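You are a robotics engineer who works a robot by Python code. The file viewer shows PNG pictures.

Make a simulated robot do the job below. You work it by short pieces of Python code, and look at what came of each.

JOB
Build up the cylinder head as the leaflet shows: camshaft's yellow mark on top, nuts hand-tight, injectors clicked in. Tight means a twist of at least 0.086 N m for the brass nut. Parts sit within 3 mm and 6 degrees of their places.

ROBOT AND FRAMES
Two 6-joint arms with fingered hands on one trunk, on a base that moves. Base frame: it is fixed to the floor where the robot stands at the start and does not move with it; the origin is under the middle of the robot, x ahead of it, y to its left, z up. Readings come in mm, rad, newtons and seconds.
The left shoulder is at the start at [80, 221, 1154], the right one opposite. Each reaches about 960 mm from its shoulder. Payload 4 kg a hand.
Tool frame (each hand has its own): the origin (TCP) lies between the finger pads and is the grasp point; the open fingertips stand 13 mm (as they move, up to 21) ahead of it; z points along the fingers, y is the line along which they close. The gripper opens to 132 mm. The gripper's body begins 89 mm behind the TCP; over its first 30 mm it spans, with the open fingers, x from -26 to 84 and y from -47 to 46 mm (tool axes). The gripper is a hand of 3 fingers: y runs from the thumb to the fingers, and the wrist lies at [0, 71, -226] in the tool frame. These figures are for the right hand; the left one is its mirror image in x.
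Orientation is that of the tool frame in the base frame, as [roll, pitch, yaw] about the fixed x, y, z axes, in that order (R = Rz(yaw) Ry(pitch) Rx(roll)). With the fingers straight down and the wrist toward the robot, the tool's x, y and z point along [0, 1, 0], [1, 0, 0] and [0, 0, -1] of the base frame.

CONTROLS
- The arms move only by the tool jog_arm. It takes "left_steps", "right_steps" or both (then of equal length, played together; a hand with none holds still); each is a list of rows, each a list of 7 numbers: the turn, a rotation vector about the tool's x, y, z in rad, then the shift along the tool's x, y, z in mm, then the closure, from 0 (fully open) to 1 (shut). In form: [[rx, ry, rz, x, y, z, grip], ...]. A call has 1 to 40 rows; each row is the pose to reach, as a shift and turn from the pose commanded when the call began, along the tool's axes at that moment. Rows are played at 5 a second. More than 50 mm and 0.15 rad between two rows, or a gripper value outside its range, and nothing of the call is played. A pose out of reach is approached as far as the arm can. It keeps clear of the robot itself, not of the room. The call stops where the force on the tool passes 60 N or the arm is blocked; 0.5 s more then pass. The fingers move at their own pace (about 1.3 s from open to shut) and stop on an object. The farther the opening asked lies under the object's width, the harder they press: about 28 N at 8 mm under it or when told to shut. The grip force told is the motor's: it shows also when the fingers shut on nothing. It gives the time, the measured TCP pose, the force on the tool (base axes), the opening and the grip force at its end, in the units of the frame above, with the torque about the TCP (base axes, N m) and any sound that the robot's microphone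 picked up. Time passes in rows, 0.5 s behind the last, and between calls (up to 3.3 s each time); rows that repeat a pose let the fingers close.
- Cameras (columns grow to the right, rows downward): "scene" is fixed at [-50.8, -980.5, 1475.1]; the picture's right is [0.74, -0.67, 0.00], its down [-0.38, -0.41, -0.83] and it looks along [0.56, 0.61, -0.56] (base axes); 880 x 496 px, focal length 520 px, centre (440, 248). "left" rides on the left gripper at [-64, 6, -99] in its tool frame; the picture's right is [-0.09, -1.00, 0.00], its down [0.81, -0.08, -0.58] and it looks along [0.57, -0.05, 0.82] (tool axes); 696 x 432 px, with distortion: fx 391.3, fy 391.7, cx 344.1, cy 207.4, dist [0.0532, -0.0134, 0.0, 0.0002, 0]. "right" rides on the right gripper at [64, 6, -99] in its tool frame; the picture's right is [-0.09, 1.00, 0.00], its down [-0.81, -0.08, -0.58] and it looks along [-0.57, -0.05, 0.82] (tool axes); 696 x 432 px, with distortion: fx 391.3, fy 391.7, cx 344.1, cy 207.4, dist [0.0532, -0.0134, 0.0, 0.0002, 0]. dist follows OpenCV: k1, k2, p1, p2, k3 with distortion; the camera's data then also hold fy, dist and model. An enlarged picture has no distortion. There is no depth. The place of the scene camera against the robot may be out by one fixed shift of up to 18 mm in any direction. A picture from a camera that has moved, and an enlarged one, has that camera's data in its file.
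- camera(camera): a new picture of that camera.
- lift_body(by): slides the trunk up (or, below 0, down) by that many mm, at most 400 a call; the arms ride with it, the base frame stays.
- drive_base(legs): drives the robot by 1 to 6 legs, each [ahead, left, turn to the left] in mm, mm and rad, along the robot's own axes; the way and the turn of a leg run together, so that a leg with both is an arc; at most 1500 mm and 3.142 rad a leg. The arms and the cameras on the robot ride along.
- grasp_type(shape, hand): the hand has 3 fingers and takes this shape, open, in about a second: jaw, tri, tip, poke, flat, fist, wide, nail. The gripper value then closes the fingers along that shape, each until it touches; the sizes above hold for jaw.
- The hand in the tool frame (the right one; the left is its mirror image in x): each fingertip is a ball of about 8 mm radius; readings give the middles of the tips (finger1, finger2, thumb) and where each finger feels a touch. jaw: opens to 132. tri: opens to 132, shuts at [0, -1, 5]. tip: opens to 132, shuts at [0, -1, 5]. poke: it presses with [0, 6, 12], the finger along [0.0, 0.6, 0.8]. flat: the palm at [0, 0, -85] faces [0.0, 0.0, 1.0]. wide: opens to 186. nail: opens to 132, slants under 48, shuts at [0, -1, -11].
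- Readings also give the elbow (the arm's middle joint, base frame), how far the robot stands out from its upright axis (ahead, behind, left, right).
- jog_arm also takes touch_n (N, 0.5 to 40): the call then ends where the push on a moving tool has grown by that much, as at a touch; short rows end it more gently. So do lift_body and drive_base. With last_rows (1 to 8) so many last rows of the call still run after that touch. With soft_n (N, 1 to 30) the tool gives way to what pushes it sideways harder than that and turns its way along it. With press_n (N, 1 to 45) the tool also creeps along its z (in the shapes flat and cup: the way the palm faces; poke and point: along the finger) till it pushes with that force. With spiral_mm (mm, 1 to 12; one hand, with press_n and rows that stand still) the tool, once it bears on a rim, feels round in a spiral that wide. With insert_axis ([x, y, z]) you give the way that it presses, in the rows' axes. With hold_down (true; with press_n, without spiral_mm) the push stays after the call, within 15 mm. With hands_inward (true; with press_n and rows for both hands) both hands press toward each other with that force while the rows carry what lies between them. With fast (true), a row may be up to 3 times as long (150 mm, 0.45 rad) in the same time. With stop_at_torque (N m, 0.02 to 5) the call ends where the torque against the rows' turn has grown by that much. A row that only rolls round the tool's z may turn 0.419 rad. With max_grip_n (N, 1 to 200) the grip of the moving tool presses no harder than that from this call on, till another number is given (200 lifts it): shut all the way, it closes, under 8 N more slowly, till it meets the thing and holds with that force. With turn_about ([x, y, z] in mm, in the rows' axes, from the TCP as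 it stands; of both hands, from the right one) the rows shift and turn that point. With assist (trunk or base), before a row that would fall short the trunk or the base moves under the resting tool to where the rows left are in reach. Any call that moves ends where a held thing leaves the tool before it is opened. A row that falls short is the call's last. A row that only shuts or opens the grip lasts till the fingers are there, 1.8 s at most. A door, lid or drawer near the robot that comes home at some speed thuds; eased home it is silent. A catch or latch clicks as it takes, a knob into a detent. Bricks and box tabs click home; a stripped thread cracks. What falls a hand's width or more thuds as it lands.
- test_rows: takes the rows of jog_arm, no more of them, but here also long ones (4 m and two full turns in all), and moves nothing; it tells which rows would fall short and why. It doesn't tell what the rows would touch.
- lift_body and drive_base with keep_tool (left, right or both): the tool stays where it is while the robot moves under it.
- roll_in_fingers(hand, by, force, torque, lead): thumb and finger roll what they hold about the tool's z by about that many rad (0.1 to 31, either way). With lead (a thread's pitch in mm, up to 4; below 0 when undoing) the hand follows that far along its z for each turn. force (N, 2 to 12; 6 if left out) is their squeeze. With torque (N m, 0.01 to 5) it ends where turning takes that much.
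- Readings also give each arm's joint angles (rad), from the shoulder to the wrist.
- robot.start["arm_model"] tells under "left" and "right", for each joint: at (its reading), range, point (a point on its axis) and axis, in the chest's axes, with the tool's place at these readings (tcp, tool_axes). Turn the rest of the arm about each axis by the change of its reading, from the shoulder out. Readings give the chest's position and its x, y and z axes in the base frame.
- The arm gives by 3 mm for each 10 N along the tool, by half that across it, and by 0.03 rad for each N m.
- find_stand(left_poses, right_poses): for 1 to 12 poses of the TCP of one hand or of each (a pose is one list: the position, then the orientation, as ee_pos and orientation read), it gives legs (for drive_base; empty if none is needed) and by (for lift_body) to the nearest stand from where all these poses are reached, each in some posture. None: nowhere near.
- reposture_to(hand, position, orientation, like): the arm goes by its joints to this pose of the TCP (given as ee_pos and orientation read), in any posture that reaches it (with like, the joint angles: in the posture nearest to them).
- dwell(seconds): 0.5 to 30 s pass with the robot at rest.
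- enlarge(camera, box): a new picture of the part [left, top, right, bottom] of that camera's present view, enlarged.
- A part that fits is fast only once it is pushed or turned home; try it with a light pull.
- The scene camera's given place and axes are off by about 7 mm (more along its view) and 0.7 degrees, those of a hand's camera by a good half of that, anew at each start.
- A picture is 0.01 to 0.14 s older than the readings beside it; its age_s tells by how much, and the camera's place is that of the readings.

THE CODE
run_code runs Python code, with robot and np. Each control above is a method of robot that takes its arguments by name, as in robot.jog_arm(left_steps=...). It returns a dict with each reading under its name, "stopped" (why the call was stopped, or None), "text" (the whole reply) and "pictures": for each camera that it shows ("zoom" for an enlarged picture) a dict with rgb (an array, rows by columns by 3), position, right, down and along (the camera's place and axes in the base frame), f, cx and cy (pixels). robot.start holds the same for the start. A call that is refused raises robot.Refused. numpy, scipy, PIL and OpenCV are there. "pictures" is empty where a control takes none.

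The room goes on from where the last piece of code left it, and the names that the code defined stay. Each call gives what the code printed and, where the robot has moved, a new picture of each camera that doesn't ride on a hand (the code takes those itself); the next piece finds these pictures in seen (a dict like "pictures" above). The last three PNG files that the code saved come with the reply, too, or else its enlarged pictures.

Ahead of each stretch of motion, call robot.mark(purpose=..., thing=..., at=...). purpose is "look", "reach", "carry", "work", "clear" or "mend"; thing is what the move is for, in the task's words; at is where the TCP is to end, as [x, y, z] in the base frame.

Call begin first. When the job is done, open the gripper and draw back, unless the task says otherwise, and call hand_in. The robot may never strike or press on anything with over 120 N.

Request:
begin()

```text
The code runs in /workdir/runs/start0.
clock: 0.0
left_ee_pos: [532.9, 686.5, 749.1]
left_orientation: [2.779, -0.352, 1.635]
left_ft_force: [-0.7, 0.2, 0.2]
left_ft_torque: [-0.03, -0.02, 0.0]
left_grip_width: 132.0
left_grip_force: 0.1
left_shape: jaw
left_fingertips: [[-12.0, 74.1, 4.6], [12.6, 74.0, 5.1], [0.0, -74.9, 3.8]]
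left_joint angles: [0.716, 0.637, 0.0, 1.333, -0.522, -1.983, -0.801]
left_elbow: [270.9, 386.8, 874.1]
right_ee_pos: [263.0, -214.1, 1208.2]
right_orientation: [3.14, 0.001, 1.571]
right_ft_force: [0.3, 0.9, 0.3]
right_ft_torque: [-0.02, -0.01, 0.05]
right_grip_width: 131.9
right_grip_force: 0.0
right_shape: jaw
right_fingertips: [[12.3, 74.2, 5.2], [-11.5, 73.7, 4.9], [-0.8, -74.4, 4.4]]
right_joint angles: [-0.017, 1.367, 0.0, 2.26, -0.012, 1.963, 0.009]
right_elbow: [456.3, -212.0, 1115.1]
trunk travel left (down, up): [-407.0, 433.0]
robot x, y, heading: [-2.2, -1.9, -0.002]
stands out: [616.0, 290.0, 706.0, 292.0]
chest position: [2.9, 2.1, 1154.0]
chest axes: [[1.0, 0.0, -0.0029], [0.0, 1.0, -0.0011], [0.0029, 0.0011, 1.0]]
at 0 s; pictures: scene
```

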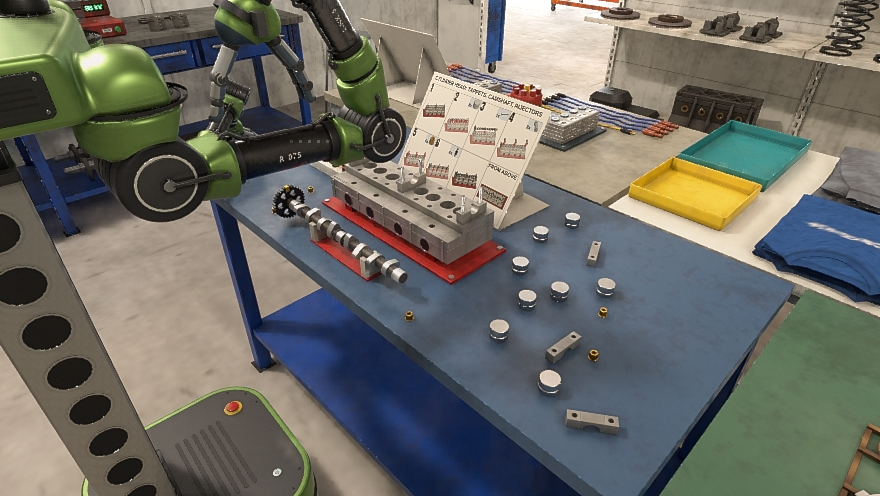

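```python
from PIL import Image
print(robot.start.keys())
print(robot.start['arm_model'])
def save(p,name):
    Image.fromarray(p['rgb']).save(name)
r=robot.enlarge(camera='scene',box=[390,60,560,230]); 
print(r['text']); p=r['pictures']['zoom']; print(p['rgb'].shape,{k:v for k,v in p.items() if k!='rgb'}); save(p,'a.png')
r=robot.camera(camera='right'); save(r['pictures']['right'],'b.png')
r=robot.camera(camera='left'); save(r['pictures']['left'],'c.png')
```

```text
dict_keys(['stopped', 'text', 'clock', 'left_ee_pos', 'left_orientation', 'left_ft_force', 'left_ft_torque', 'left_grip_width', 'left_grip_force', 'left_shape', 'left_fingertips', 'left_joint angles', 'left_elbow', 'right_ee_pos', 'right_orientation', 'right_ft_force', 'right_ft_torque', 'right_grip_width', 'right_grip_force', 'right_shape', 'right_fingertips', 'right_joint angles', 'right_elbow', 'trunk travel left (down, up)', 'robot x, y, heading', 'stands out', 'chest position', 'chest axes', 'pictures', 'arm_model'])
{'left': {'at': [0.71541, 0.63652, 0.0, 1.33273, -0.52185, -1.98269, -0.80076], 'range': [[-1.8675, 1.8675], [-1.15192, 2.16421], [0.0, 0.0], [0.03491, 2.56563], [-2.86234, 2.86234], [-2.00713, 2.00713], [-3.00197, 3.00197]], 'point': [[76.3, 219.5, 104.2], [76.6, 219.6, 0.6], [127.4, 263.5, -89.7], [268.8, 386.1, -277.6], [356.0, 461.9, -269.8], [517.5, 602.4, -178.9], [493.5, 623.8, -241.1]], 'axis': [[-0.0029, -0.0011, 1.0], [0.6559, -0.7548, 0.0011], [0.0, 0.0, 0.0], [0.6559, -0.7548, 0.0011], [-0.6946, -0.6041, -0.3907], [0.716, -0.527, -0.458], [0.3429, -0.3059, 0.8881]], 'slides': [False, False, False, False, False, False, False], 'tcp': [527.8, 685.0, -400.2], 'tool_axes': [[-0.0619, 0.9361, 0.3463], [0.9385, -0.0636, 0.3395], [0.3398, 0.346, -0.8745]]}, 'right': {'at': [-0.01745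, 1.36642, 0.0, 2.25968, -0.01292, 1.96384, 0.0082], 'range': [[-1.8675, 1.8675], [-1.15192, 2.16421], [0.0, 0.0], [0.03491, 2.56563], [-2.86234, 2.86234], [-2.00713, 2.00713], [-3.00197, 3.00197]], 'point': [[76.3, -222.2, 103.7], [76.6, -222.1, 0.1], [186.8, -220.1, -22.4], [451.6, -215.5, -37.7], [433.9, -215.9, 76.7], [325.0, -218.1, 282.2], [280.4, -217.9, 228.3]], 'axis': [[0.0029, 0.0011, -1.0], [0.0174, -0.9998, -0.001], [0.0, 0.0, 0.0], [0.0174, -0.9998, -0.001], [-0.4682, -0.0091, 0.8836], [0.0061, -1.0, -0.0071], [-0.6369, 0.0016, -0.7709]], 'slides': [False, False, False, False, False, False, False], 'tcp': [256.0, -217.6, 56.1], 'tool_axes': [[0.0003, 1.0, 0.0018], [1.0, -0.0003, 0.0077], [0.0077, 0.0018, -1.0]]}}
2.92 times; it has an f, cx and cy of its own
(496, 880, 3) {'position': array([ -50.8, -980.5, 1475.1]), 'right': array([ 0.7407, -0.6718,  0.    ]), 'down': array([-0.376 , -0.4146, -0.8287]), 'along': array([ 0.5567,  0.6138, -0.5597]), 'f': 1518.1, 'cx': 337.9, 'cy': 548.5, 'age_s': 0.022}
at 0 s; pictures: a.png, b.png, c.png
```

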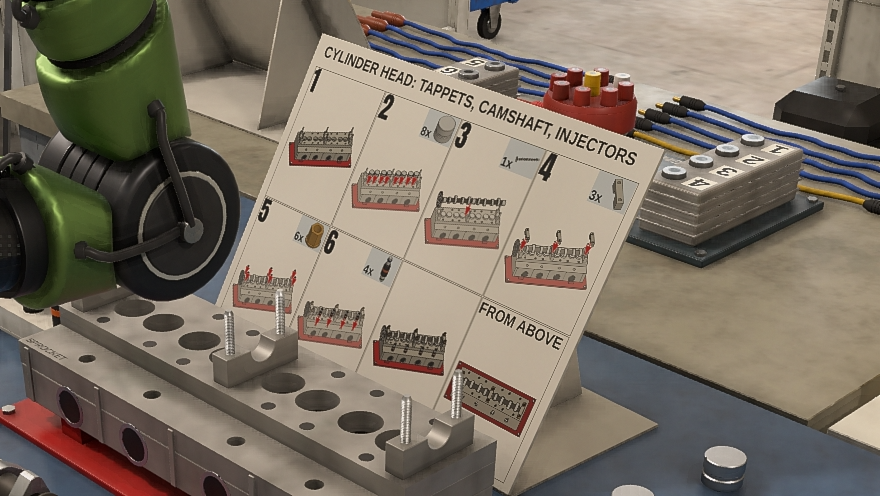

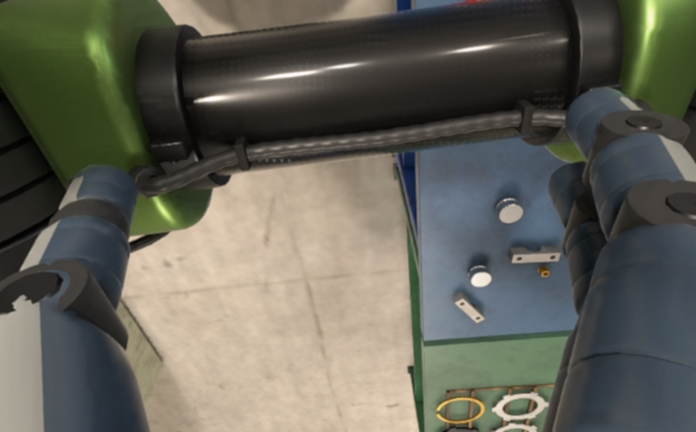

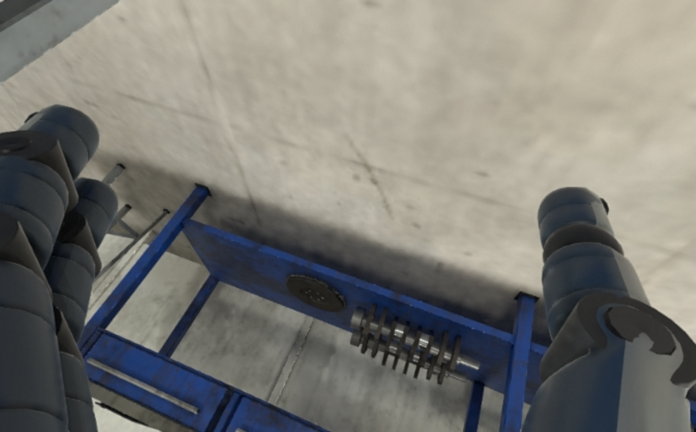

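```python
def zoom(box,name,cam='scene'):
    r=robot.enlarge(camera=cam,box=box); p=r['pictures']['zoom']; save(p,name); return p
z1=zoom([405,78,475,150],'a.png')
z2=zoom([455,90,545,170],'b.png')
z3=zoom([395,125,475,195],'c.png')
```

```text
at 0 s; pictures: a.png, b.png, c.png
```

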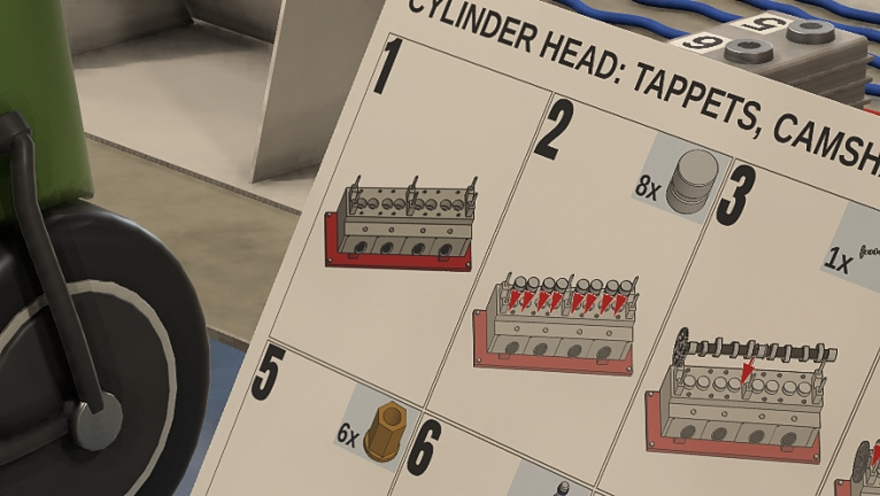

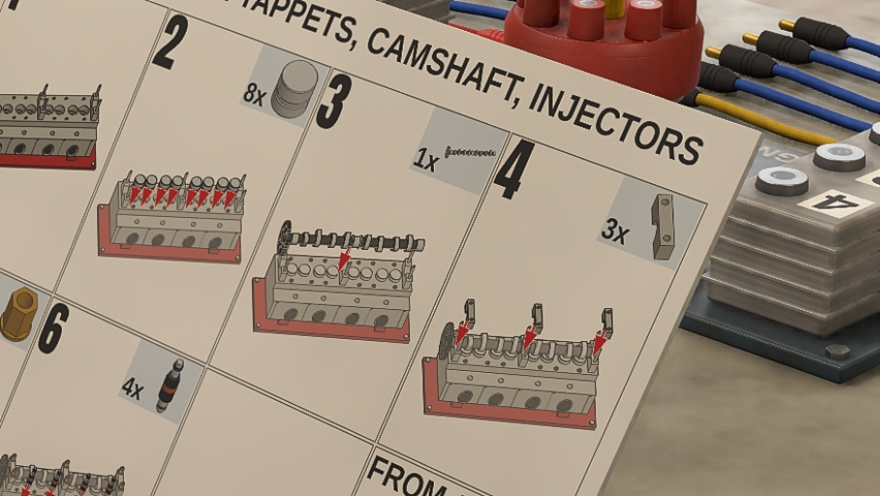

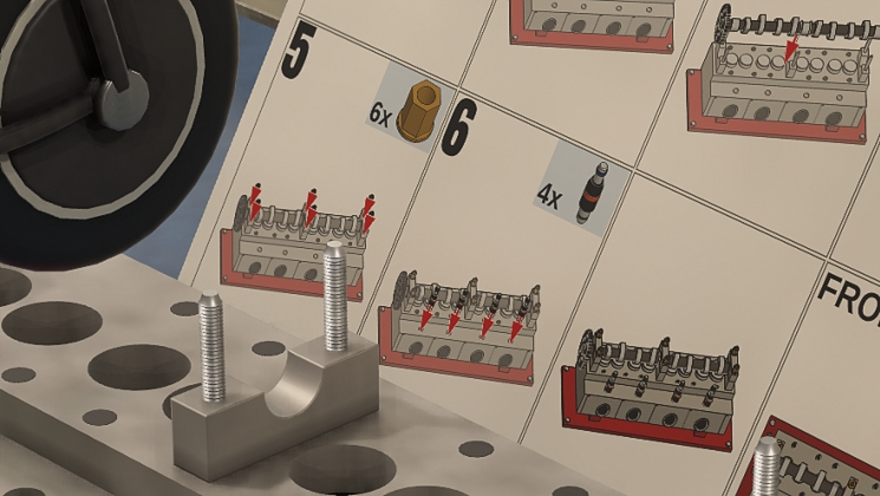

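```python
z4=zoom([262,150,422,300],'a.png')
z5=zoom([320,150,520,290],'b.png')
z6=zoom([460,195,660,445],'c.png')
```

```text
at 0 s; pictures: a.png, b.png, c.png
```

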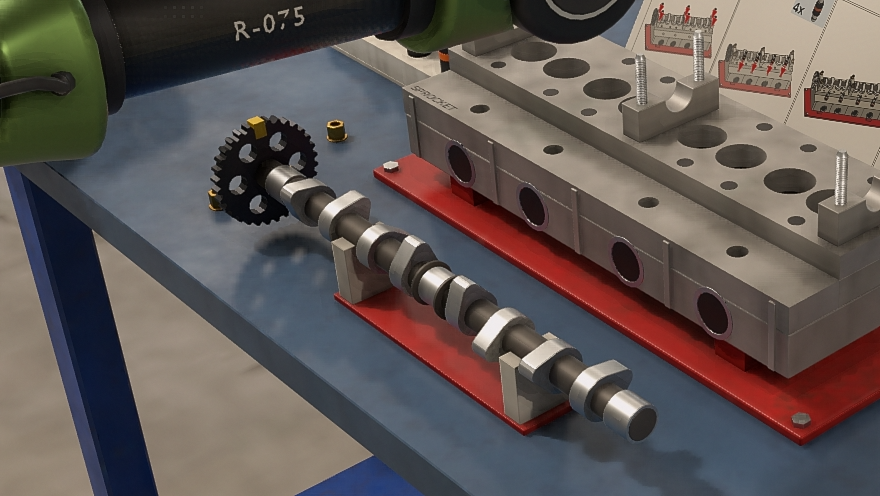

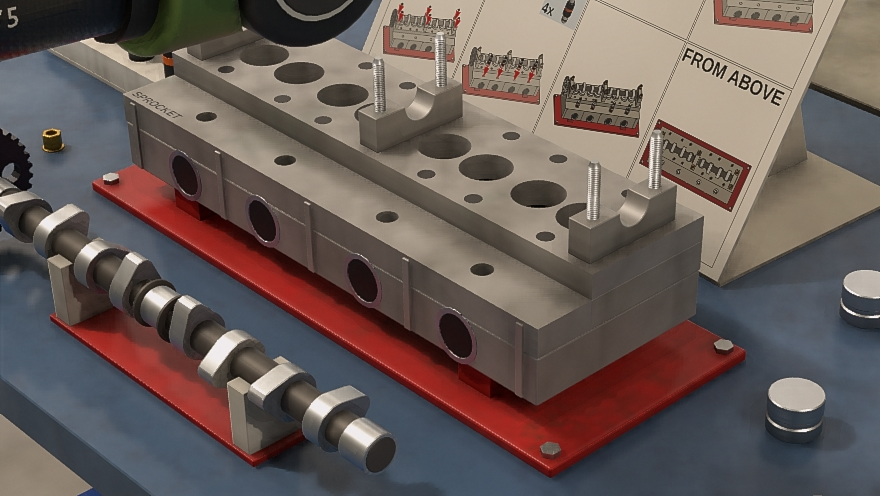

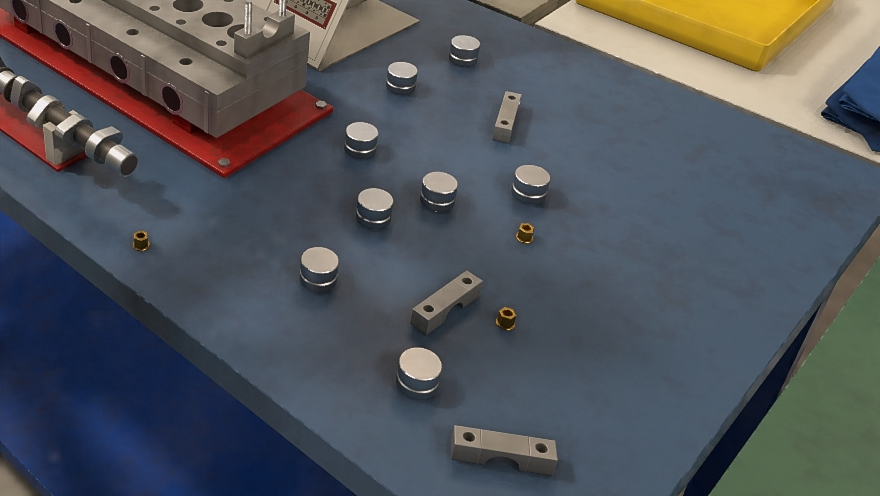

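```python
import cv2
from scipy.spatial.transform import Rotation as Rot
np.set_printoptions(precision=2,suppress=True,linewidth=150)
def ray(p,u,v):
    if 'dist' in p and p.get('dist') is not None:
        K=np.array([[p['f'],0,p['cx']],[0,p.get('fy',p['f']),p['cy']],[0,0,1]])
        x,y=cv2.undistortPoints(np.array([[[u,v]]],float),K,np.array(p['dist'],float))[0,0]
    else:
        x=(u-p['cx'])/p['f']; y=(v-p['cy'])/p['f']
    d=x*np.array(p['right'])+y*np.array(p['down'])+np.array(p['along'])
    return np.array(p['position'],float),d/np.linalg.norm(d)
def onz(p,u,v,z):
    o,d=ray(p,u,v); return o+d*(z-o[2])/d[2]
def tri(obs):
    A=np.zeros((3,3));b=np.zeros(3);L=[]
    for p,u,v in obs:
        o,d=ray(p,u,v); M=np.eye(3)-np.outer(d,d); A+=M;b+=M@o;L.append((o,M))
    x=np.linalg.solve(A,b); return x,[round(float(np.linalg.norm(M@(x-o))),1) for o,M in L]
def proj(p,X):
    X=np.array(X,float)-np.array(p['position'])
    c=np.array([X@np.array(p['right']),X@np.array(p['down']),X@np.array(p['along'])])
    x,y=c[0]/c[2],c[1]/c[2]
    if p.get('dist') is not None:
        k1,k2,p1,p2,k3=p['dist']; r2=x*x+y*y; s=1+k1*r2+k2*r2*r2+k3*r2**3
        x,y=x*s+2*p1*x*y+p2*(r2+2*x*x), y*s+p1*(r2+2*y*y)+2*p2*x*y
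    return np.array([p['f']*x+p['cx'],p.get('fy',p['f'])*y+p['cy']])
R0=robot.camera(camera='right')['pictures']['right']
print({k:v for k,v in R0.items() if k!='rgb'})
zr=zoom([420,170,600,340],'a.png','right')
print({k:v for k,v in zr.items() if k!='rgb'})
S0=robot.camera(camera='scene')['pictures']['scene']
print(tri([(R0,510,211),(z6,319,261)]))
print(tri([(R0,480,276),(z6,420,363)]))
print(tri([(R0,544,272),(z6,507,313)]))
```

```text
{'position': array([ 269. , -151.6, 1309.3]), 'right': array([ 1.  , -0.09,  0.  ]), 'down': array([-0.08, -0.81,  0.58]), 'along': array([-0.05, -0.57, -0.82]), 'f': 391.3, 'cx': 344.1, 'cy': 207.4, 'fy': 391.7, 'dist': array([ 0.05, -0.01,  0.  ,  0.  ,  0.  ]), 'model': 'radial', 'age_s': 0.03}
{'position': array([ 269. , -151.6, 1309.3]), 'right': array([ 1.  , -0.09,  0.  ]), 'down': array([-0.08, -0.81,  0.58]), 'along': array([-0.05, -0.57, -0.82]), 'f': 1007.0, 'cx': -71.9, 'cy': 95.8, 'age_s': 0.03}
(array([ 496.99, -528.44,  821.85]), [7.3, 7.3])
(array([ 467.24, -666.62,  821.09]), [8.2, 8.2])
(array([ 580.02, -677.55,  809.91]), [7.3, 7.3])
at 0 s; pictures: a.png
```

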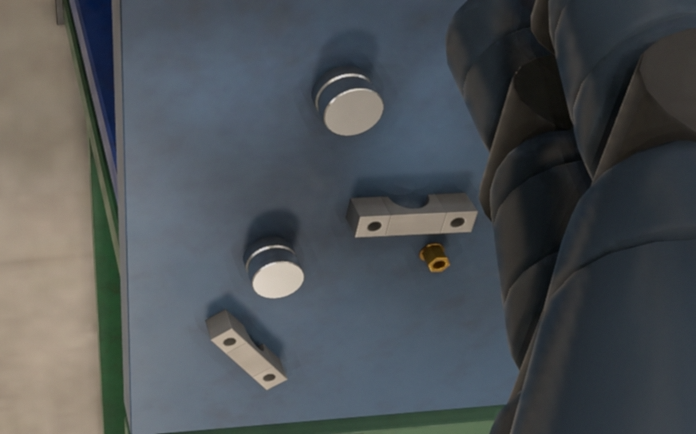

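```python
zt=800
print('plate corners',onz(z5,552,477,zt),onz(z5,746,360,zt),onz(z5,93,188,zt))
print('table',onz(S0,215,203,zt),onz(S0,794,282,zt),onz(S0,560,470,zt),onz(S0,410,350,zt), onz(S0,570,197,zt))
for n,(u,v) in dict(t1=(465,43),t2=(402,70),t3=(362,132),t4=(532,176),t5=(439,183),t6=(375,200),t7=(319,261),t8=(420,363)).items():
    print(n,onz(z6,u,v,zt+25))
for n,(u,v) in dict(n1=(141,236),n2=(526,228),n3=(507,313)).items(): print(n,onz(z6,u,v,zt+14))
for n,(u,v) in dict(n4=(335,125),n5=(213,194)).items(): print(n,onz(z4,u,v,zt+14))
print('cam stand',onz(z4,525,436,zt),onz(z4,335,298,zt))
# height of block: vertical edge near corner
for z in (880,890,900,910,920): print(z,onz(z5,538,328,z),onz(z5,592,268,z),onz(z5,540,194,z),onz(z5,265,54,z))
print(onz(z5,535,405,zt+20))
z7=zoom([325,140,405,200],'a.png')
z8=zoom([262,170,332,230],'b.png')
z9=zoom([440,160,520,220],'c.png')
```

```text
plate corners [ 546.41 -358.29  800.  ] [ 723.51 -353.41  800.  ] [531.81 128.56 800.  ]
table [321.19 320.07 800.  ] [1088.66 -837.94  800.  ] [ 368.4  -772.08  800.  ] [ 360.79 -446.47  800.  ] [1047.8  -293.95  800.  ]
t1 [ 928.79 -384.23  825.  ]
t2 [ 821.51 -371.66  825.  ]
t3 [ 689.45 -422.53  825.  ]
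t4 [ 758.76 -589.79  825.  ]
t5 [ 679.06 -533.01  825.  ]
t6 [ 610.11 -507.01  825.  ]
t7 [ 503.61 -529.53  825.  ]
t8 [ 474.34 -668.17  825.  ]
n1 [ 412.04 -382.86  814.  ]
n2 [ 696.91 -625.42  814.  ]
n3 [ 586.11 -678.59  814.  ]
n4 [541.42 201.62 814.  ]
n5 [411.9  163.82 814.  ]
cam stand [ 421.54 -232.13  800.  ] [415.21  -8.63 800.  ]
880 [ 566.37 -323.66  880.  ] [ 636.67 -296.88  880.  ] [ 676.23 -207.39  880.  ] [669.2  89.5 880. ]
890 [ 556.  -334.7  890. ] [ 625.11 -308.36  890.  ] [ 664.01 -220.38  890.  ] [657.1   71.52 890.  ]
900 [ 545.63 -345.73  900.  ] [ 613.56 -319.85  900.  ] [ 651.79 -233.37  900.  ] [645.    53.54 900.  ]
910 [ 535.26 -356.77  910.  ] [ 602.01 -331.34  910.  ] [ 639.58 -246.36  910.  ] [632.9   35.56 910.  ]
920 [ 524.89 -367.81  920.  ] [ 590.46 -342.83  920.  ] [ 627.36 -259.35  920.  ] [620.81  17.58 920.  ]
[ 569.53 -318.32  820.  ]
at 0 s; pictures: a.png, b.png, c.png
```

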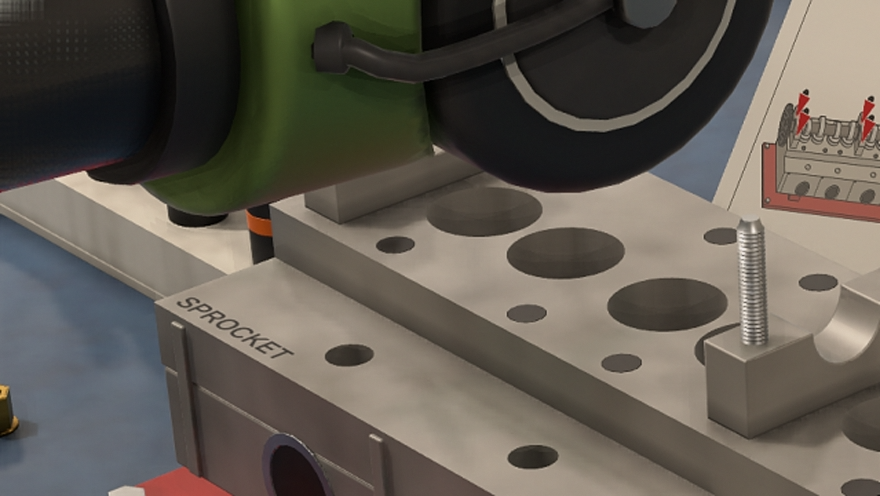

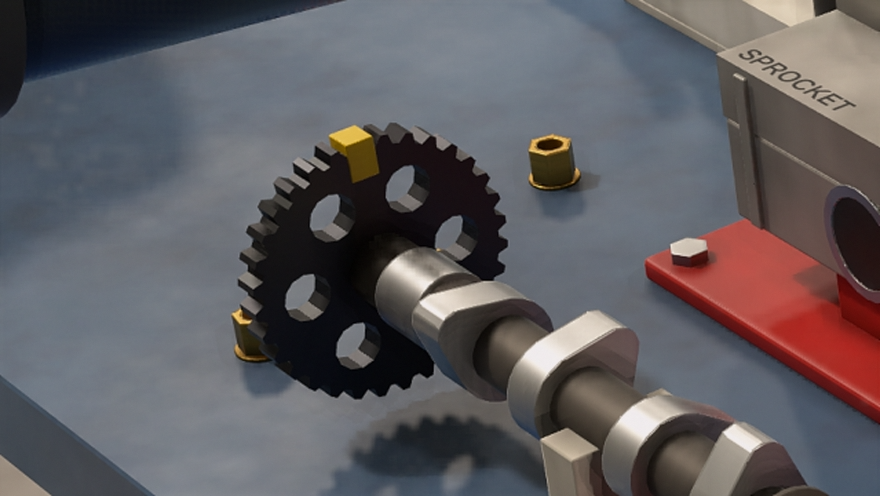

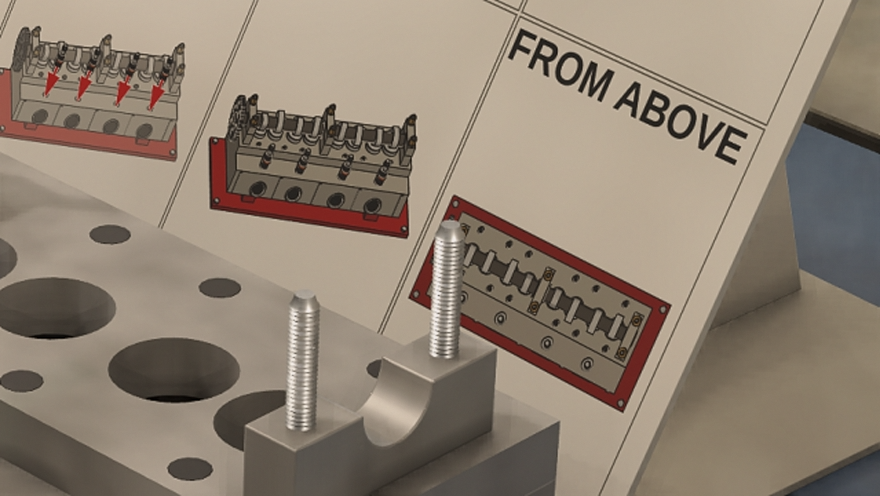

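```python
from scipy.optimize import least_squares
AM=robot.start['arm_model']
def fk(hand,q,links=False):
    m=AM[hand]; R=np.eye(3); t=np.zeros(3); pts=[]
    for i in range(7):
        a=np.array(m['axis'][i]); p=np.array(m['point'][i])
        pts.append(R@p+t)
        if np.linalg.norm(a)<0.5: continue
        Ri=Rot.from_rotvec(a/np.linalg.norm(a)*(q[i]-m['at'][i])).as_matrix()
        t=R@(p-Ri@p)+t; R=R@Ri
    P=R@np.array(m['tcp'])+t; O=R@np.array(m['tool_axes']).T
    return (P,O,pts) if links else (P,O)
IDX=[0,1,3,4,5,6]
def ik(hand,P,O,q0,chest):
    m=AM[hand]; lo=np.array(m['range'])[IDX,0]; hi=np.array(m['range'])[IDX,1]
    Pc=np.array(P)-np.array(chest)
    def f(x):
        q=np.zeros(7); q[IDX]=x; p,o=fk(hand,q)
        return np.r_[(p-Pc),200*Rot.from_matrix(o@O.T).as_rotvec()]
    s=least_squares(f,np.clip(np.array(q0)[IDX],lo+1e-3,hi-1e-3),bounds=(lo,hi),max_nfev=60)
    q=np.zeros(7); q[IDX]=s.x; return q,float(np.linalg.norm(s.fun))
def Rdown(deg):
    # tool z down, tool y pointing along base heading deg
    a=np.radians(deg); y=np.array([np.cos(a),np.sin(a),0]); z=np.array([0,0,-1.]); return np.c_[np.cross(y,z),y,z]
def rpy(R): return Rot.from_matrix(R).as_euler('xyz')
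def Rof(o): return Rot.from_euler('xyz',o).as_matrix()
st=robot.start
print(Rof(st['right_orientation']),Rdown(0))
chest=np.array(st['chest position'])
for P in ([500,-530,830],[680,-530,830],[820,-370,830],[660,-230,920],[660,80,920]):
    print(P)
    for a in range(-180,180,30):
        best=[]
        for q0 in ([0,1.0,0,1.5,0,1.5,0],[0,1.0,0,1.5,0,1,2.5],[0,1.0,0,1.5,0,1,-2.5],[0,1,0,1.5,2.5,-1,0],[0,1,0,1.5,-2.5,-1,0]):
            q,e=ik('right',P,Rdown(a),q0,chest)
            if e<2 and not any(np.abs(q-b).max()<0.1 for b in best): best.append(q)
        print('  ',a,*[b[IDX] for b in best])
```

```text
[[-0.  1.  0.]
 [ 1.  0. -0.]
 [-0.  0. -1.]] [[-0.  1.  0.]
 [ 1.  0.  0.]
 [ 0.  0. -1.]]
[500, -530, 830]
   -180 [ 0.73  0.46  1.91  0.45 -1.79  2.65] [ 0.73  0.46  1.91 -2.69  1.79 -0.49]
   -150 [ 0.77  0.53  1.79 -2.41  1.98 -0.87] [ 0.77  0.53  1.79  0.73 -1.98  2.27]
   -120
   -90
   -60
   -30
   0
   30
   60
   90 [0.52 0.5  1.85 2.51 1.88 0.71] [ 0.52  0.5   1.85 -0.63 -1.88 -2.43]
   120 [0.57 0.45 1.94 2.84 1.74 0.32] [ 0.57  0.45  1.94 -0.3  -1.74 -2.82]
   150
[680, -530, 830]
   -180 [ 0.53  0.8   1.27  0.33 -1.46  2.68] [ 0.53  0.8   1.28 -2.81  1.46 -0.46]
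   -150 [ 0.57  0.88  1.12 -2.54  1.63 -0.94] [ 0.57  0.88  1.12  0.61 -1.63  2.2 ]
   -120 [ 0.58  1.01  0.86 -2.42  1.84 -1.41] [ 0.58  1.01  0.86  0.73 -1.84  1.73]
   -90 [ 0.57  1.24  0.4  -2.51  1.98 -1.98] [ 0.57  1.24  0.4   0.63 -1.98  1.16]
   -60
   -30
   0
   30 [0.39 1.33 0.21 2.56 1.95 2.12] [ 0.39  1.33  0.21 -0.58 -1.95 -1.02]
   60 [0.37 1.04 0.8  2.41 1.88 1.5 ] [ 0.37  1.04  0.8  -0.73 -1.88 -1.64]
   90 [0.38 0.9  1.08 2.5  1.66 1.02] [ 0.38  0.9   1.08 -0.65 -1.66 -2.12]
   120 [0.42 0.81 1.26 2.75 1.48 0.55] [ 0.42  0.81  1.25 -0.39 -1.48 -2.6 ]
   150
[820, -370, 830]
   -180 [ 0.22  1.06  0.77  0.15 -1.15  2.91]
   -150 [ 0.27  1.17  0.55 -2.64  1.23 -0.84] [ 0.27  1.17  0.55  0.5  -1.23  2.3 ]
   -120
   -90
   -60
   -30
   0
   30
   60
   90
   120 [0.13 1.23 0.41 2.57 1.24 1.  ] [ 0.13  1.24  0.41 -0.57 -1.23 -2.14]
   150 [ 0.17  1.07  0.74 -0.25 -1.16 -2.76]
[660, -230, 920]
   -180
   -150 [ 0.09  0.73  1.74 -2.75  1.85 -0.38] [ 0.09  0.73  1.74  0.39 -1.85  2.76]
   -120 [ 0.13  0.79  1.62 -2.44  1.99 -0.74] [ 0.13  0.79  1.62  0.71 -1.99  2.4 ]
   -90
   -60
   -30
   0
   30
   60
   90
   120 [-0.09  0.78  1.63  2.45  1.98  0.72] [-0.09  0.78  1.63 -0.69 -1.98 -2.42]
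   150 [-0.05  0.73  1.74  2.77  1.84  0.35] [-0.05  0.73  1.74 -0.37 -1.84 -2.79]
[660, 80, 920]
   -180 [-0.53  0.87  1.43  2.81  1.68  0.39] [-0.53  0.88  1.43 -0.33 -1.68 -2.75]
   -150
   -120 [-0.41  0.88  1.41 -2.75  1.69 -0.46] [-0.41  0.88  1.41  0.39 -1.69  2.68]
   -90 [-0.38  0.95  1.26 -2.47  1.85 -0.88] [-0.38  0.95  1.26  0.67 -1.85  2.26]
   -60
   -30
   0
   30
   60
   90
   120
   150 [-0.57  0.94  1.29  2.51  1.82  0.81] [-0.57  0.94  1.29 -0.63 -1.82 -2.34]
at 0 s; pictures: none, as the robot has not moved
```

```python
za=zoom([200,260,440,496],'a.png')
zb=zoom([560,280,880,496],'b.png')
zc=zoom([190,160,330,260],'c.png')
```

```text
at 0 s; pictures: a.png, b.png, c.png
```

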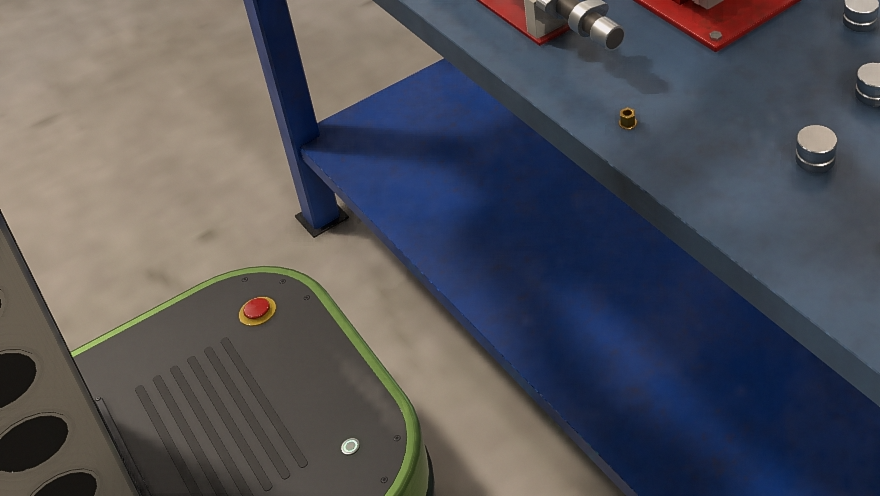

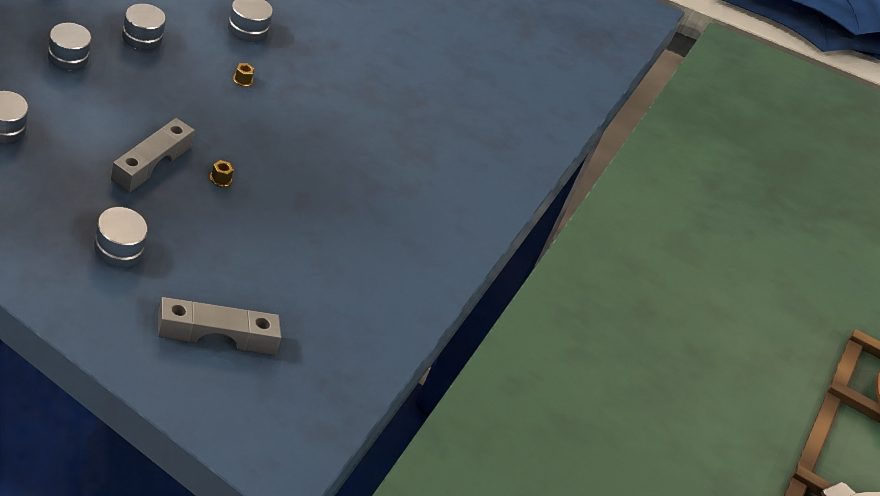

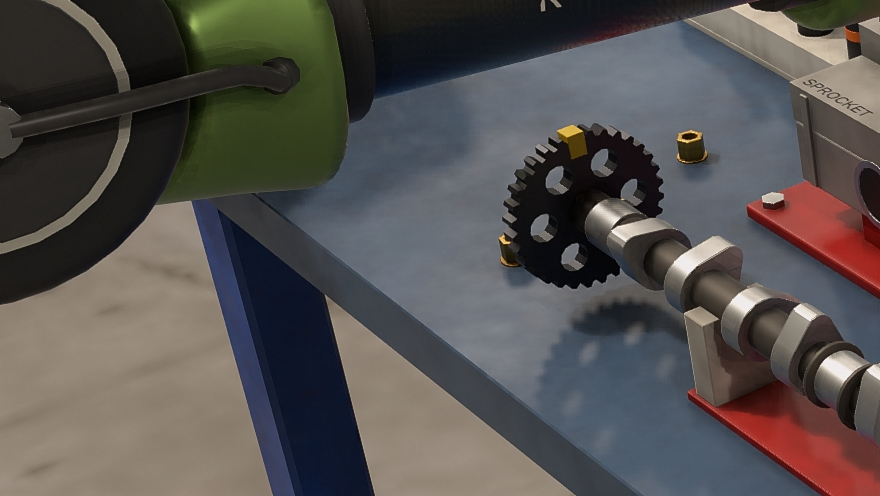

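```python
print('foot',onz(za,314,236,0),onz(za,347,217,0),onz(za,296,216,0))
for z in (150,170,190,210): print('shelf',z,onz(za,302,150,z),onz(za,640,496,z))
for z in (200,250,300,350): print('base',z,onz(za,330,292,z),onz(za,412,402,z),onz(za,73,353,z),onz(za,220,272,z))
print('table edge',onz(zc,255,194,800),onz(zc,640,492,800),onz(zb,0,305,800),onz(zb,243,495,800),onz(zb,323,495,800),onz(zb,683,10,800))
def scan(hand,P,chest,angs=range(-180,180,15),tilt=None):
    out=[]
    for a in angs:
        best=[]
        for q0 in ([0,1.0,0,1.5,0,1.5,0],[0,1.0,0,1.5,0,-1.5,2.5],[0,1.0,0,1.5,0,-1.5,-2.5],[0,1,0,1.5,2.5,1.5,0],[0,1,0,1.5,-2.5,1.5,0]):
            q,e=ik(hand,P,Rdown(a),q0,chest)
            if e<2: best.append('B' if q[5]>0 else 'A')
        if best: out.append(f"{a}{''.join(sorted(set(best)))}")
    return ' '.join(out)
for dz in (100,200,300):
    ch=chest+[50,-220,dz]; print('dz',dz)
    for P in ([475,-668,820],[500,-530,820],[760,-590,820],[820,-370,820],[660,-260,920],[660,90,920],[660,90,1020]):
        print('  ',P,scan('right',P,ch))
```

```text
foot [359.43 474.09   0.  ] [424.71 476.34   0.  ] [357.25 540.82   0.  ]
shelf 150 [393.43 525.67 150.  ] [ 424.07 -358.32  150.  ]
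shelf 170 [386.73 502.93 170.  ] [ 416.9  -367.71  170.  ]
shelf 190 [380.02 480.2  190.  ] [ 409.74 -377.1   190.  ]
shelf 210 [373.32 457.47 210.  ] [ 402.57 -386.49  210.  ]
base 200 [271.59 160.68 200.  ] [266.74 -79.91 200.  ] [-39.91 301.38 200.  ] [167.94 304.81 200.  ]
base 250 [258.95 115.93 250.  ] [ 254.29 -115.23  250.  ] [-40.33 251.11 250.  ] [159.37 254.41 250.  ]
base 300 [246.3   71.18 300.  ] [ 241.84 -150.54  300.  ] [-40.76 200.85 300.  ] [150.79 204.01 300.  ]
base 350 [233.66  26.43 350.  ] [ 229.39 -185.86  350.  ] [-41.19 150.58 350.  ] [142.21 153.61 350.  ]
table edge [345.28 327.2  800.  ] [358.07 -62.6  800.  ] [ 374.86 -644.57  800.  ] [ 380.36 -834.32  800.  ] [ 415.45 -866.15  800.  ] [1080.18 -841.16  800.  ]
dz 100
   [475, -668, 820] -180AB -165AB -150AB -135AB 75AB 90AB 105AB 120AB 135A 165A
   [500, -530, 820] -180A -165AB -150AB -135AB -120AB 90AB 105AB 120AB 135AB 150A
   [760, -590, 820] -180A -165AB -150AB -135AB -120AB -105AB -90AB -75AB 45AB 60AB 75AB 90AB 105AB 120AB 135AB 150A
   [820, -370, 820] -165A -150AB -135AB -120AB -105AB -90AB 105AB 120AB 135AB 150AB 165AB
   [660, -260, 920] -180A -150A -135AB -120AB -105AB -90AB 120AB 135AB 150AB 165AB
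   [660, 90, 920] -180AB -165AB -150A -120A -105AB -90AB
   [660, 90, 1020] -180AB -165AB -150A -120A -105AB -90AB -75AB 165AB
dz 200
   [475, -668, 820] -180AB -165AB -150AB -135AB -120AB 45AB 60AB 75AB 90AB 105AB 120AB 135A 165A
   [500, -530, 820] -180A -165AB -150AB -135AB -120AB -105AB 75AB 90AB 105AB 120AB 135AB 150A
   [760, -590, 820] -180A -165AB -150AB -135AB -120AB -105AB 75AB 90AB 105AB 120AB 135AB 150A
   [820, -370, 820] -180A -165A -150AB -135AB 135AB 150AB 165AB
   [660, -260, 920] -180A -150A -135AB -120AB -105AB -90AB -75AB 105AB 120AB 135AB 150AB 165AB
   [660, 90, 920] -165AB -150A -120A -105AB
   [660, 90, 1020] -180AB -165AB -150A -120A -105AB -90AB
dz 300
   [475, -668, 820] -180AB -165AB -150AB -135AB -120AB -105AB -90AB 30AB 45AB 60AB 75AB 90AB 105AB 120AB 135A 165AB
   [500, -530, 820] -180A -165AB -150AB -135AB -120AB -105AB -90AB -75AB 45AB 60AB 75AB 90AB 105AB 120AB 135AB 150AB
   [760, -590, 820] -180AB -165AB 135AB 150AB
   [820, -370, 820] 
   [660, -260, 920] -180A -150A -135AB -120AB -105AB -90AB -75AB -60AB -45AB 75AB 90AB 105AB 120AB 135AB 150AB 165AB
   [660, 90, 920] 
   [660, 90, 1020] -165AB -150A -120A -105AB
at 0 s; pictures: none, as the robot has not moved
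```

```python
from scipy.spatial.transform import Slerp
ST=dict(robot.start)
def upd(r):
    for k,v in r.items():
        if k not in('pictures',): ST[k]=v
    return r
def pose(h): return np.array(ST[h+'_ee_pos'],float),Rof(ST[h+'_orientation'])
GR={'left':0.0,'right':0.0}
def chestT(): return np.array(ST['chest position'],float),np.array(ST['chest axes'],float).T
def ikb(h,P,O,q0,ch=None):
    c,A=chestT() if ch is None else ch
    return ik(h,A.T@(np.array(P)-c),A.T@O,q0,np.zeros(3))
def blend(pts,rad):
    # polyline with rounded corners -> dense points, and waypoint parameter for each
    pts=[np.array(p,float) for p in pts]; out=[];par=[]
    def line(a,b,sa,sb):
        for t in np.linspace(0,1,30,endpoint=False): out.append(a+(b-a)*t);par.append(sa+(sb-sa)*t)
    cur=pts[0];sc=0
    for i in range(1,len(pts)-1):
        a,b,c=pts[i-1],pts[i],pts[i+1]; la=max(np.linalg.norm(b-a),1e-6); lb=max(np.linalg.norm(c-b),1e-6)
        fa=min(rad/la,0.5); fb=min(rad/lb,0.5)
        p0=b+(a-b)*fa; p2=b+(c-b)*fb
        line(cur,p0,sc,i-fa)
        for t in np.linspace(0,1,30,endpoint=False):
            out.append((1-t)**2*p0+2*t*(1-t)*b+t*t*p2); par.append((1-t)**2*(i-fa)+2*t*(1-t)*i+t*t*(i+fb))
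        cur=p2;sc=i+fb
    line(cur,pts[-1],sc,len(pts)-1); out.append(pts[-1]);par.append(len(pts)-1)
    return np.array(out),np.array(par)
def plan(h,wps,v=42,w=0.13,rad=50,start=None,nmin=2,ease=True):
    # wps: list of (pos,R,grip); returns list of absolute poses, one per row
    P0,O0=pose(h) if start is None else start
    Ps=[P0];Os=[O0];Gs=[GR[h]]
    for p,o,g in wps:
        Ps.append(Ps[-1] if p is None else np.array(p,float));Os.append(Os[-1] if o is None else o);Gs.append(Gs[-1] if g is None else g)
    pts,par=blend(Ps,rad); par=np.clip(par,0,len(Ps)-1)
    sl=Slerp(np.arange(len(Os)),Rot.from_matrix(np.array(Os))); Rs=sl(par)
    dp=np.linalg.norm(np.diff(pts,axis=0),axis=1); dr=(Rs[1:]*Rs[:-1].inv()).magnitude()
    cost=np.r_[0,np.cumsum(np.maximum(dp/v,dr/w)+1e-9)]
    T=cost[-1]
    if ease:
        n=max(nmin,int(np.ceil(T+1.5))); wt=np.ones(n)
        if n>=4: wt[0]=0.45;wt[-1]=0.3;wt[-2]=0.75
        elif n>=2: wt[-1]=0.5
    else:
        n=max(1,int(np.ceil(T))); wt=np.ones(n)
    s=np.cumsum(wt)/wt.sum()*T
    out=[]
    for si in s:
        pa=np.interp(si,cost,par)
        out.append((np.array([np.interp(si,cost,pts[:,k]) for k in range(3)]),sl(min(pa,len(Os)-1)).as_matrix(),float(np.interp(pa,np.arange(len(Gs)),Gs))))
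    return out
def torows(h,poses,start=None):
    P0,O0=pose(h) if start is None else start
    return [[*map(float,Rot.from_matrix(O0.T@O).as_rotvec()),*map(float,O0.T@(P-P0)),float(np.clip(g,0,1))] for P,O,g in poses]
def check(h,poses,ch=None,q0=None,verbose=True):
    q=np.array(ST[h+'_joint angles']) if q0 is None else q0; worst=0; Q=[]; el=[]
    c,A=chestT() if ch is None else ch
    for P,O,g in poses:
        q,e=ikb(h,P,O,q,ch); worst=max(worst,e); Q.append(q); el.append(A@fk(h,q,True)[2][3]+c)
    Q=np.array(Q); el=np.array(el)
    if verbose: print(h,'rows',len(poses),'ikerr %.1f'%worst,'qmin',Q.min(0)[IDX],'qmax',Q.max(0)[IDX],'low elbow',el[el[:,2].argmin()].round())
    return worst,Q
def brief(r,h):
    P,O=pose(h); y=O[:,1]
    print(f"t={r.get('clock')} {h} stop={r.get('stopped')} pos={P} head={np.degrees(np.arctan2(y[1],y[0])):.1f} z={O[:,2].round(3).tolist()} F={r.get(h+'_ft_force')} T={r.get(h+'_ft_torque')} w={r.get(h+'_grip_width')} gf={r.get(h+'_grip_force')}")
    extra={k:v for k,v in r.items() if k not in robot.start and k!='pictures'}
    if extra: print('   ',extra)
def go(h,wps,v=42,w=0.13,rad=50,dry=False,hold=0,ease=True,chk=True,**kw):
    ps=plan(h,wps,v,w,rad,ease=ease); ps=ps+[ps[-1]]*hold
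    if chk:
        e,Q=check(h,ps,verbose=dry)
        if e>8 and not dry: check(h,ps); raise RuntimeError('ik')
    rows=torows(h,ps)
    if dry: print(robot.test_rows(**{h+'_steps':rows})['text']); return
    r=upd(robot.jog_arm(**{h+'_steps':rows},**kw)); GR[h]=ps[-1][2]; brief(r,h); return r
def tilt(R,towards_deg,ang_deg):
    # lean the tool's z towards a base heading
    a=np.radians(towards_deg); ax=np.array([np.sin(a),-np.cos(a),0]); return Rot.from_rotvec(ax*np.radians(ang_deg)).as_matrix()@R
print(tilt(Rdown(0),0,20)[:,2])
c,A=chestT()
P0,O0=pose('left')
ps=plan('left',[((380,540,1060),tilt(Rdown(-105),45,15),0)],start=(P0+[0,0,150],O0))
check('left',ps,ch=(c+[0,0,150],A))
```

```text
[ 0.34  0.   -0.94]
left rows 16 ikerr 0.0 qmin [ 0.68  0.32  1.36 -0.72 -1.98 -2.79] qmax [ 0.71  0.62  2.43 -0.4  -1.8  -0.86] low elbow [197. 321. 960.]
at 0 s; pictures: none, as the robot has not moved
```

```python
robot.mark(purpose='reach',thing='working stand for the tappets',at=[263,-214,1358])
r=upd(robot.lift_body(by=150)); brief(r,'left'); brief(r,'right')
robot.mark(purpose='clear',thing='left hand above the bench',at=[380,540,1060])
go('left',[((380,540,1060),tilt(Rdown(-105),45,15),0)])
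print(ST['left_joint angles'],ST['chest position'],ST['stands out'])
```

```text
t=2.5 left stop=None pos=[533.4 686.  897.7] head=-3.8 z=[0.333, 0.344, -0.878] F=[0.4, 0.1, 0.1] T=[0.0, -0.01, -0.01] w=132.0 gf=0.0
t=2.5 right stop=None pos=[ 264.3 -214.1 1359. ] head=0.0 z=[-0.001, -0.001, -1.0] F=[0.5, -0.6, 0.0] T=[-0.01, -0.02, 0.0] w=131.9 gf=0.1
t=7.0 left stop=None pos=[ 377.2  538.7 1063.1] head=-103.9 z=[0.181, 0.189, -0.965] F=[-0.3, -0.4, 0.2] T=[0.01, -0.03, -0.03] w=132.0 gf=0.0
    {"left joints allow a turn about the tool's z of": [0.175, -0.349]}
[0.723, 0.321, 0.0, 2.447, -0.396, -1.864, -2.805] [3.0, 0.8, 1303.8] [527.0, 290.0, 625.0, 293.0]
at 7 s; pictures: scene
```

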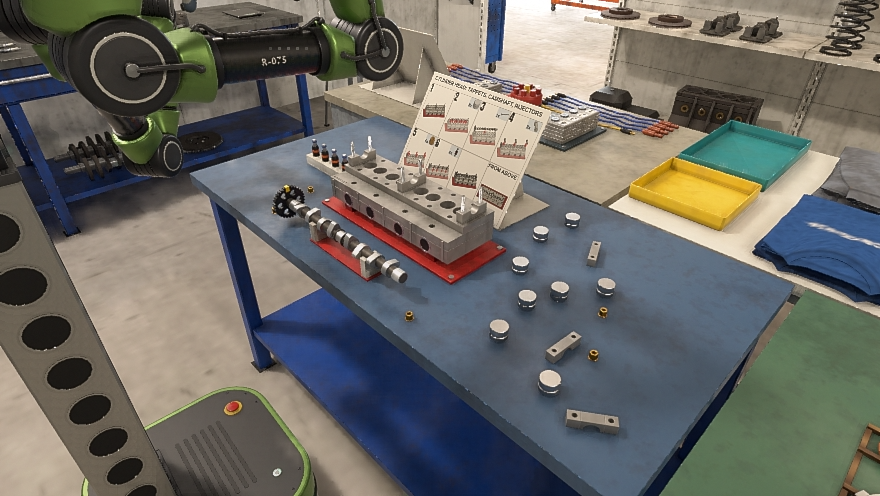

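```python
S1=robot.camera(camera='scene')['pictures']['scene']
sA=zoom([285,120,431,202],'a.png')
sB=zoom([335,150,481,232],'b.png')
sC=zoom([375,180,521,262],'c.png')
L0=robot.camera(camera='left')['pictures']['left']; R1=robot.camera(camera='right')['pictures']['right']
```

```text
at 7 s; pictures: a.png, b.png, c.png
```

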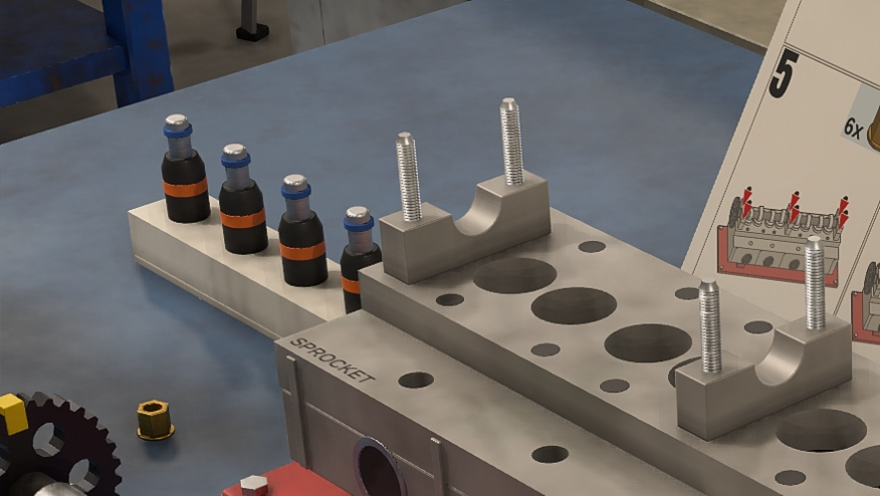

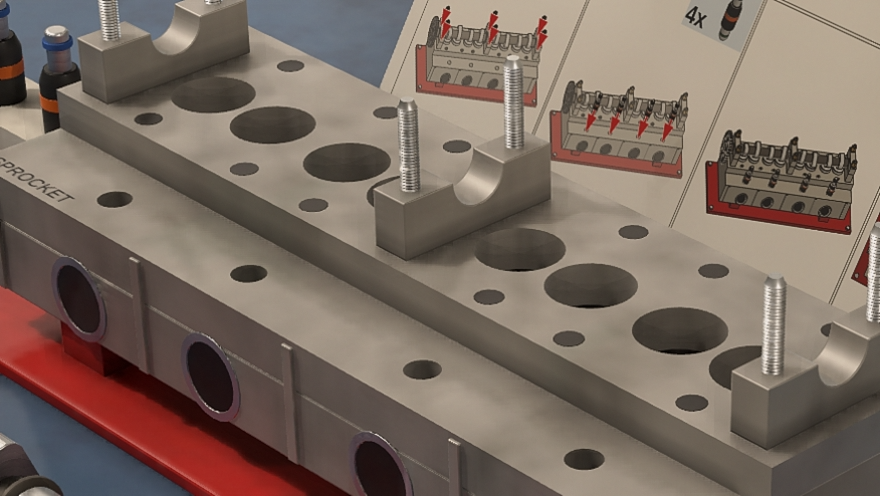

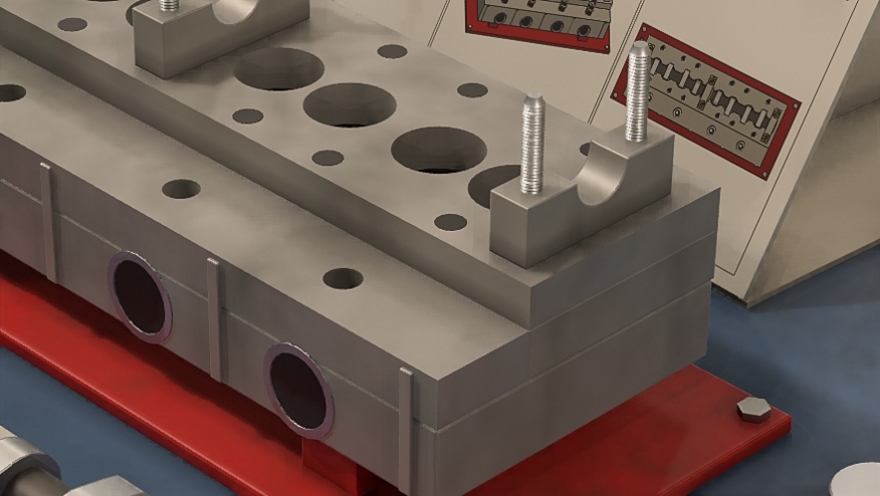

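```python
sD=zoom([255,172,401,254],'x.png')
sE=zoom([300,212,446,294],'x2.png')
sF=zoom([480,200,626,282],'x3.png')
sG=zoom([480,265,626,347],'x4.png')
sH=zoom([500,325,646,407],'x5.png')
sI=zoom([510,365,656,447],'x6.png')
sJ=zoom([370,255,516,337],'x7.png')
save(sD,'a.png');save(sE,'b.png');save(L0,'c.png')
```

```text
at 7 s; pictures: a.png, b.png, c.png
```

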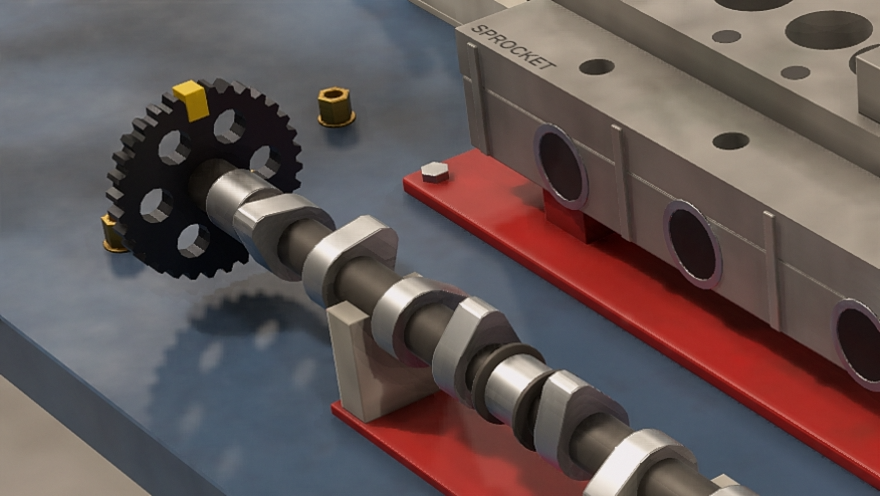

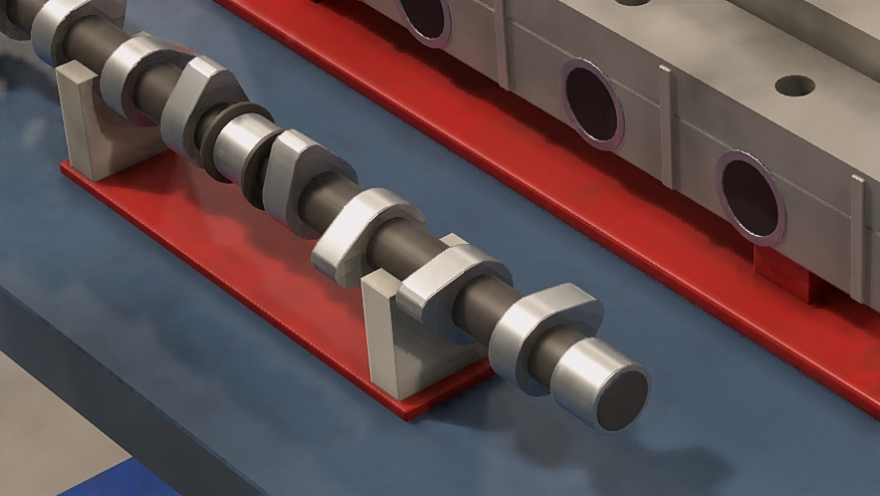

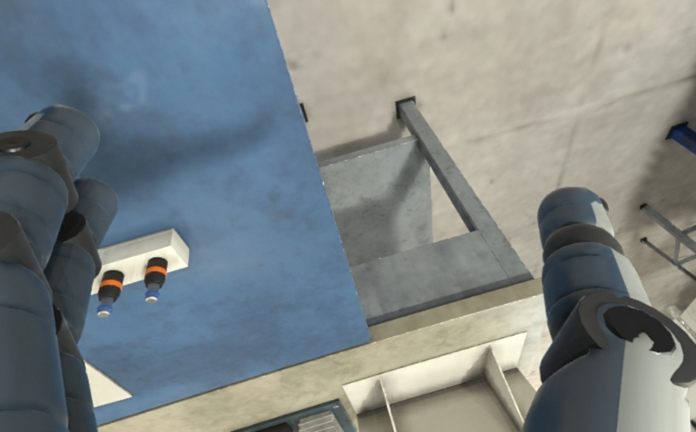

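```python
robot.mark(purpose='reach',thing='working stand for the tappets',at=[339,-434,1359])
r=upd(robot.drive_base(legs=[[75,-220,0]])); brief(r,'left'); brief(r,'right')
print(ST['robot x, y, heading'],ST['chest position'],ST['chest axes'],ST['right_joint angles'])
L1=robot.camera(camera='left')['pictures']['left']; R2=robot.camera(camera='right')['pictures']['right']
save(L1,'a.png');save(R2,'b.png')
```

```text
t=9.3 left stop=None pos=[ 453.   311.  1062.2] head=-103.8 z=[0.18, 0.189, -0.965] F=[-0.2, -0.1, -0.9] T=[-0.01, -0.01, 0.02] w=132.0 gf=0.1
t=9.3 right stop=None pos=[ 342.5 -443.4 1358.4] head=0.1 z=[-0.001, -0.001, -1.0] F=[-0.5, -0.4, -0.8] T=[-0.01, -0.01, 0.01] w=131.9 gf=0.0
[76.6, -227.5, 0.006] [82.5, -227.1, 1304.3] [[1.0, 0.003, -0.0029], [-0.003, 1.0, 0.0006], [0.0029, -0.0006, 1.0]] [-0.019, 1.363, 0.0, 2.258, -0.012, 1.965, 0.01]
at 9 s; pictures: scene, a.png, b.png
```

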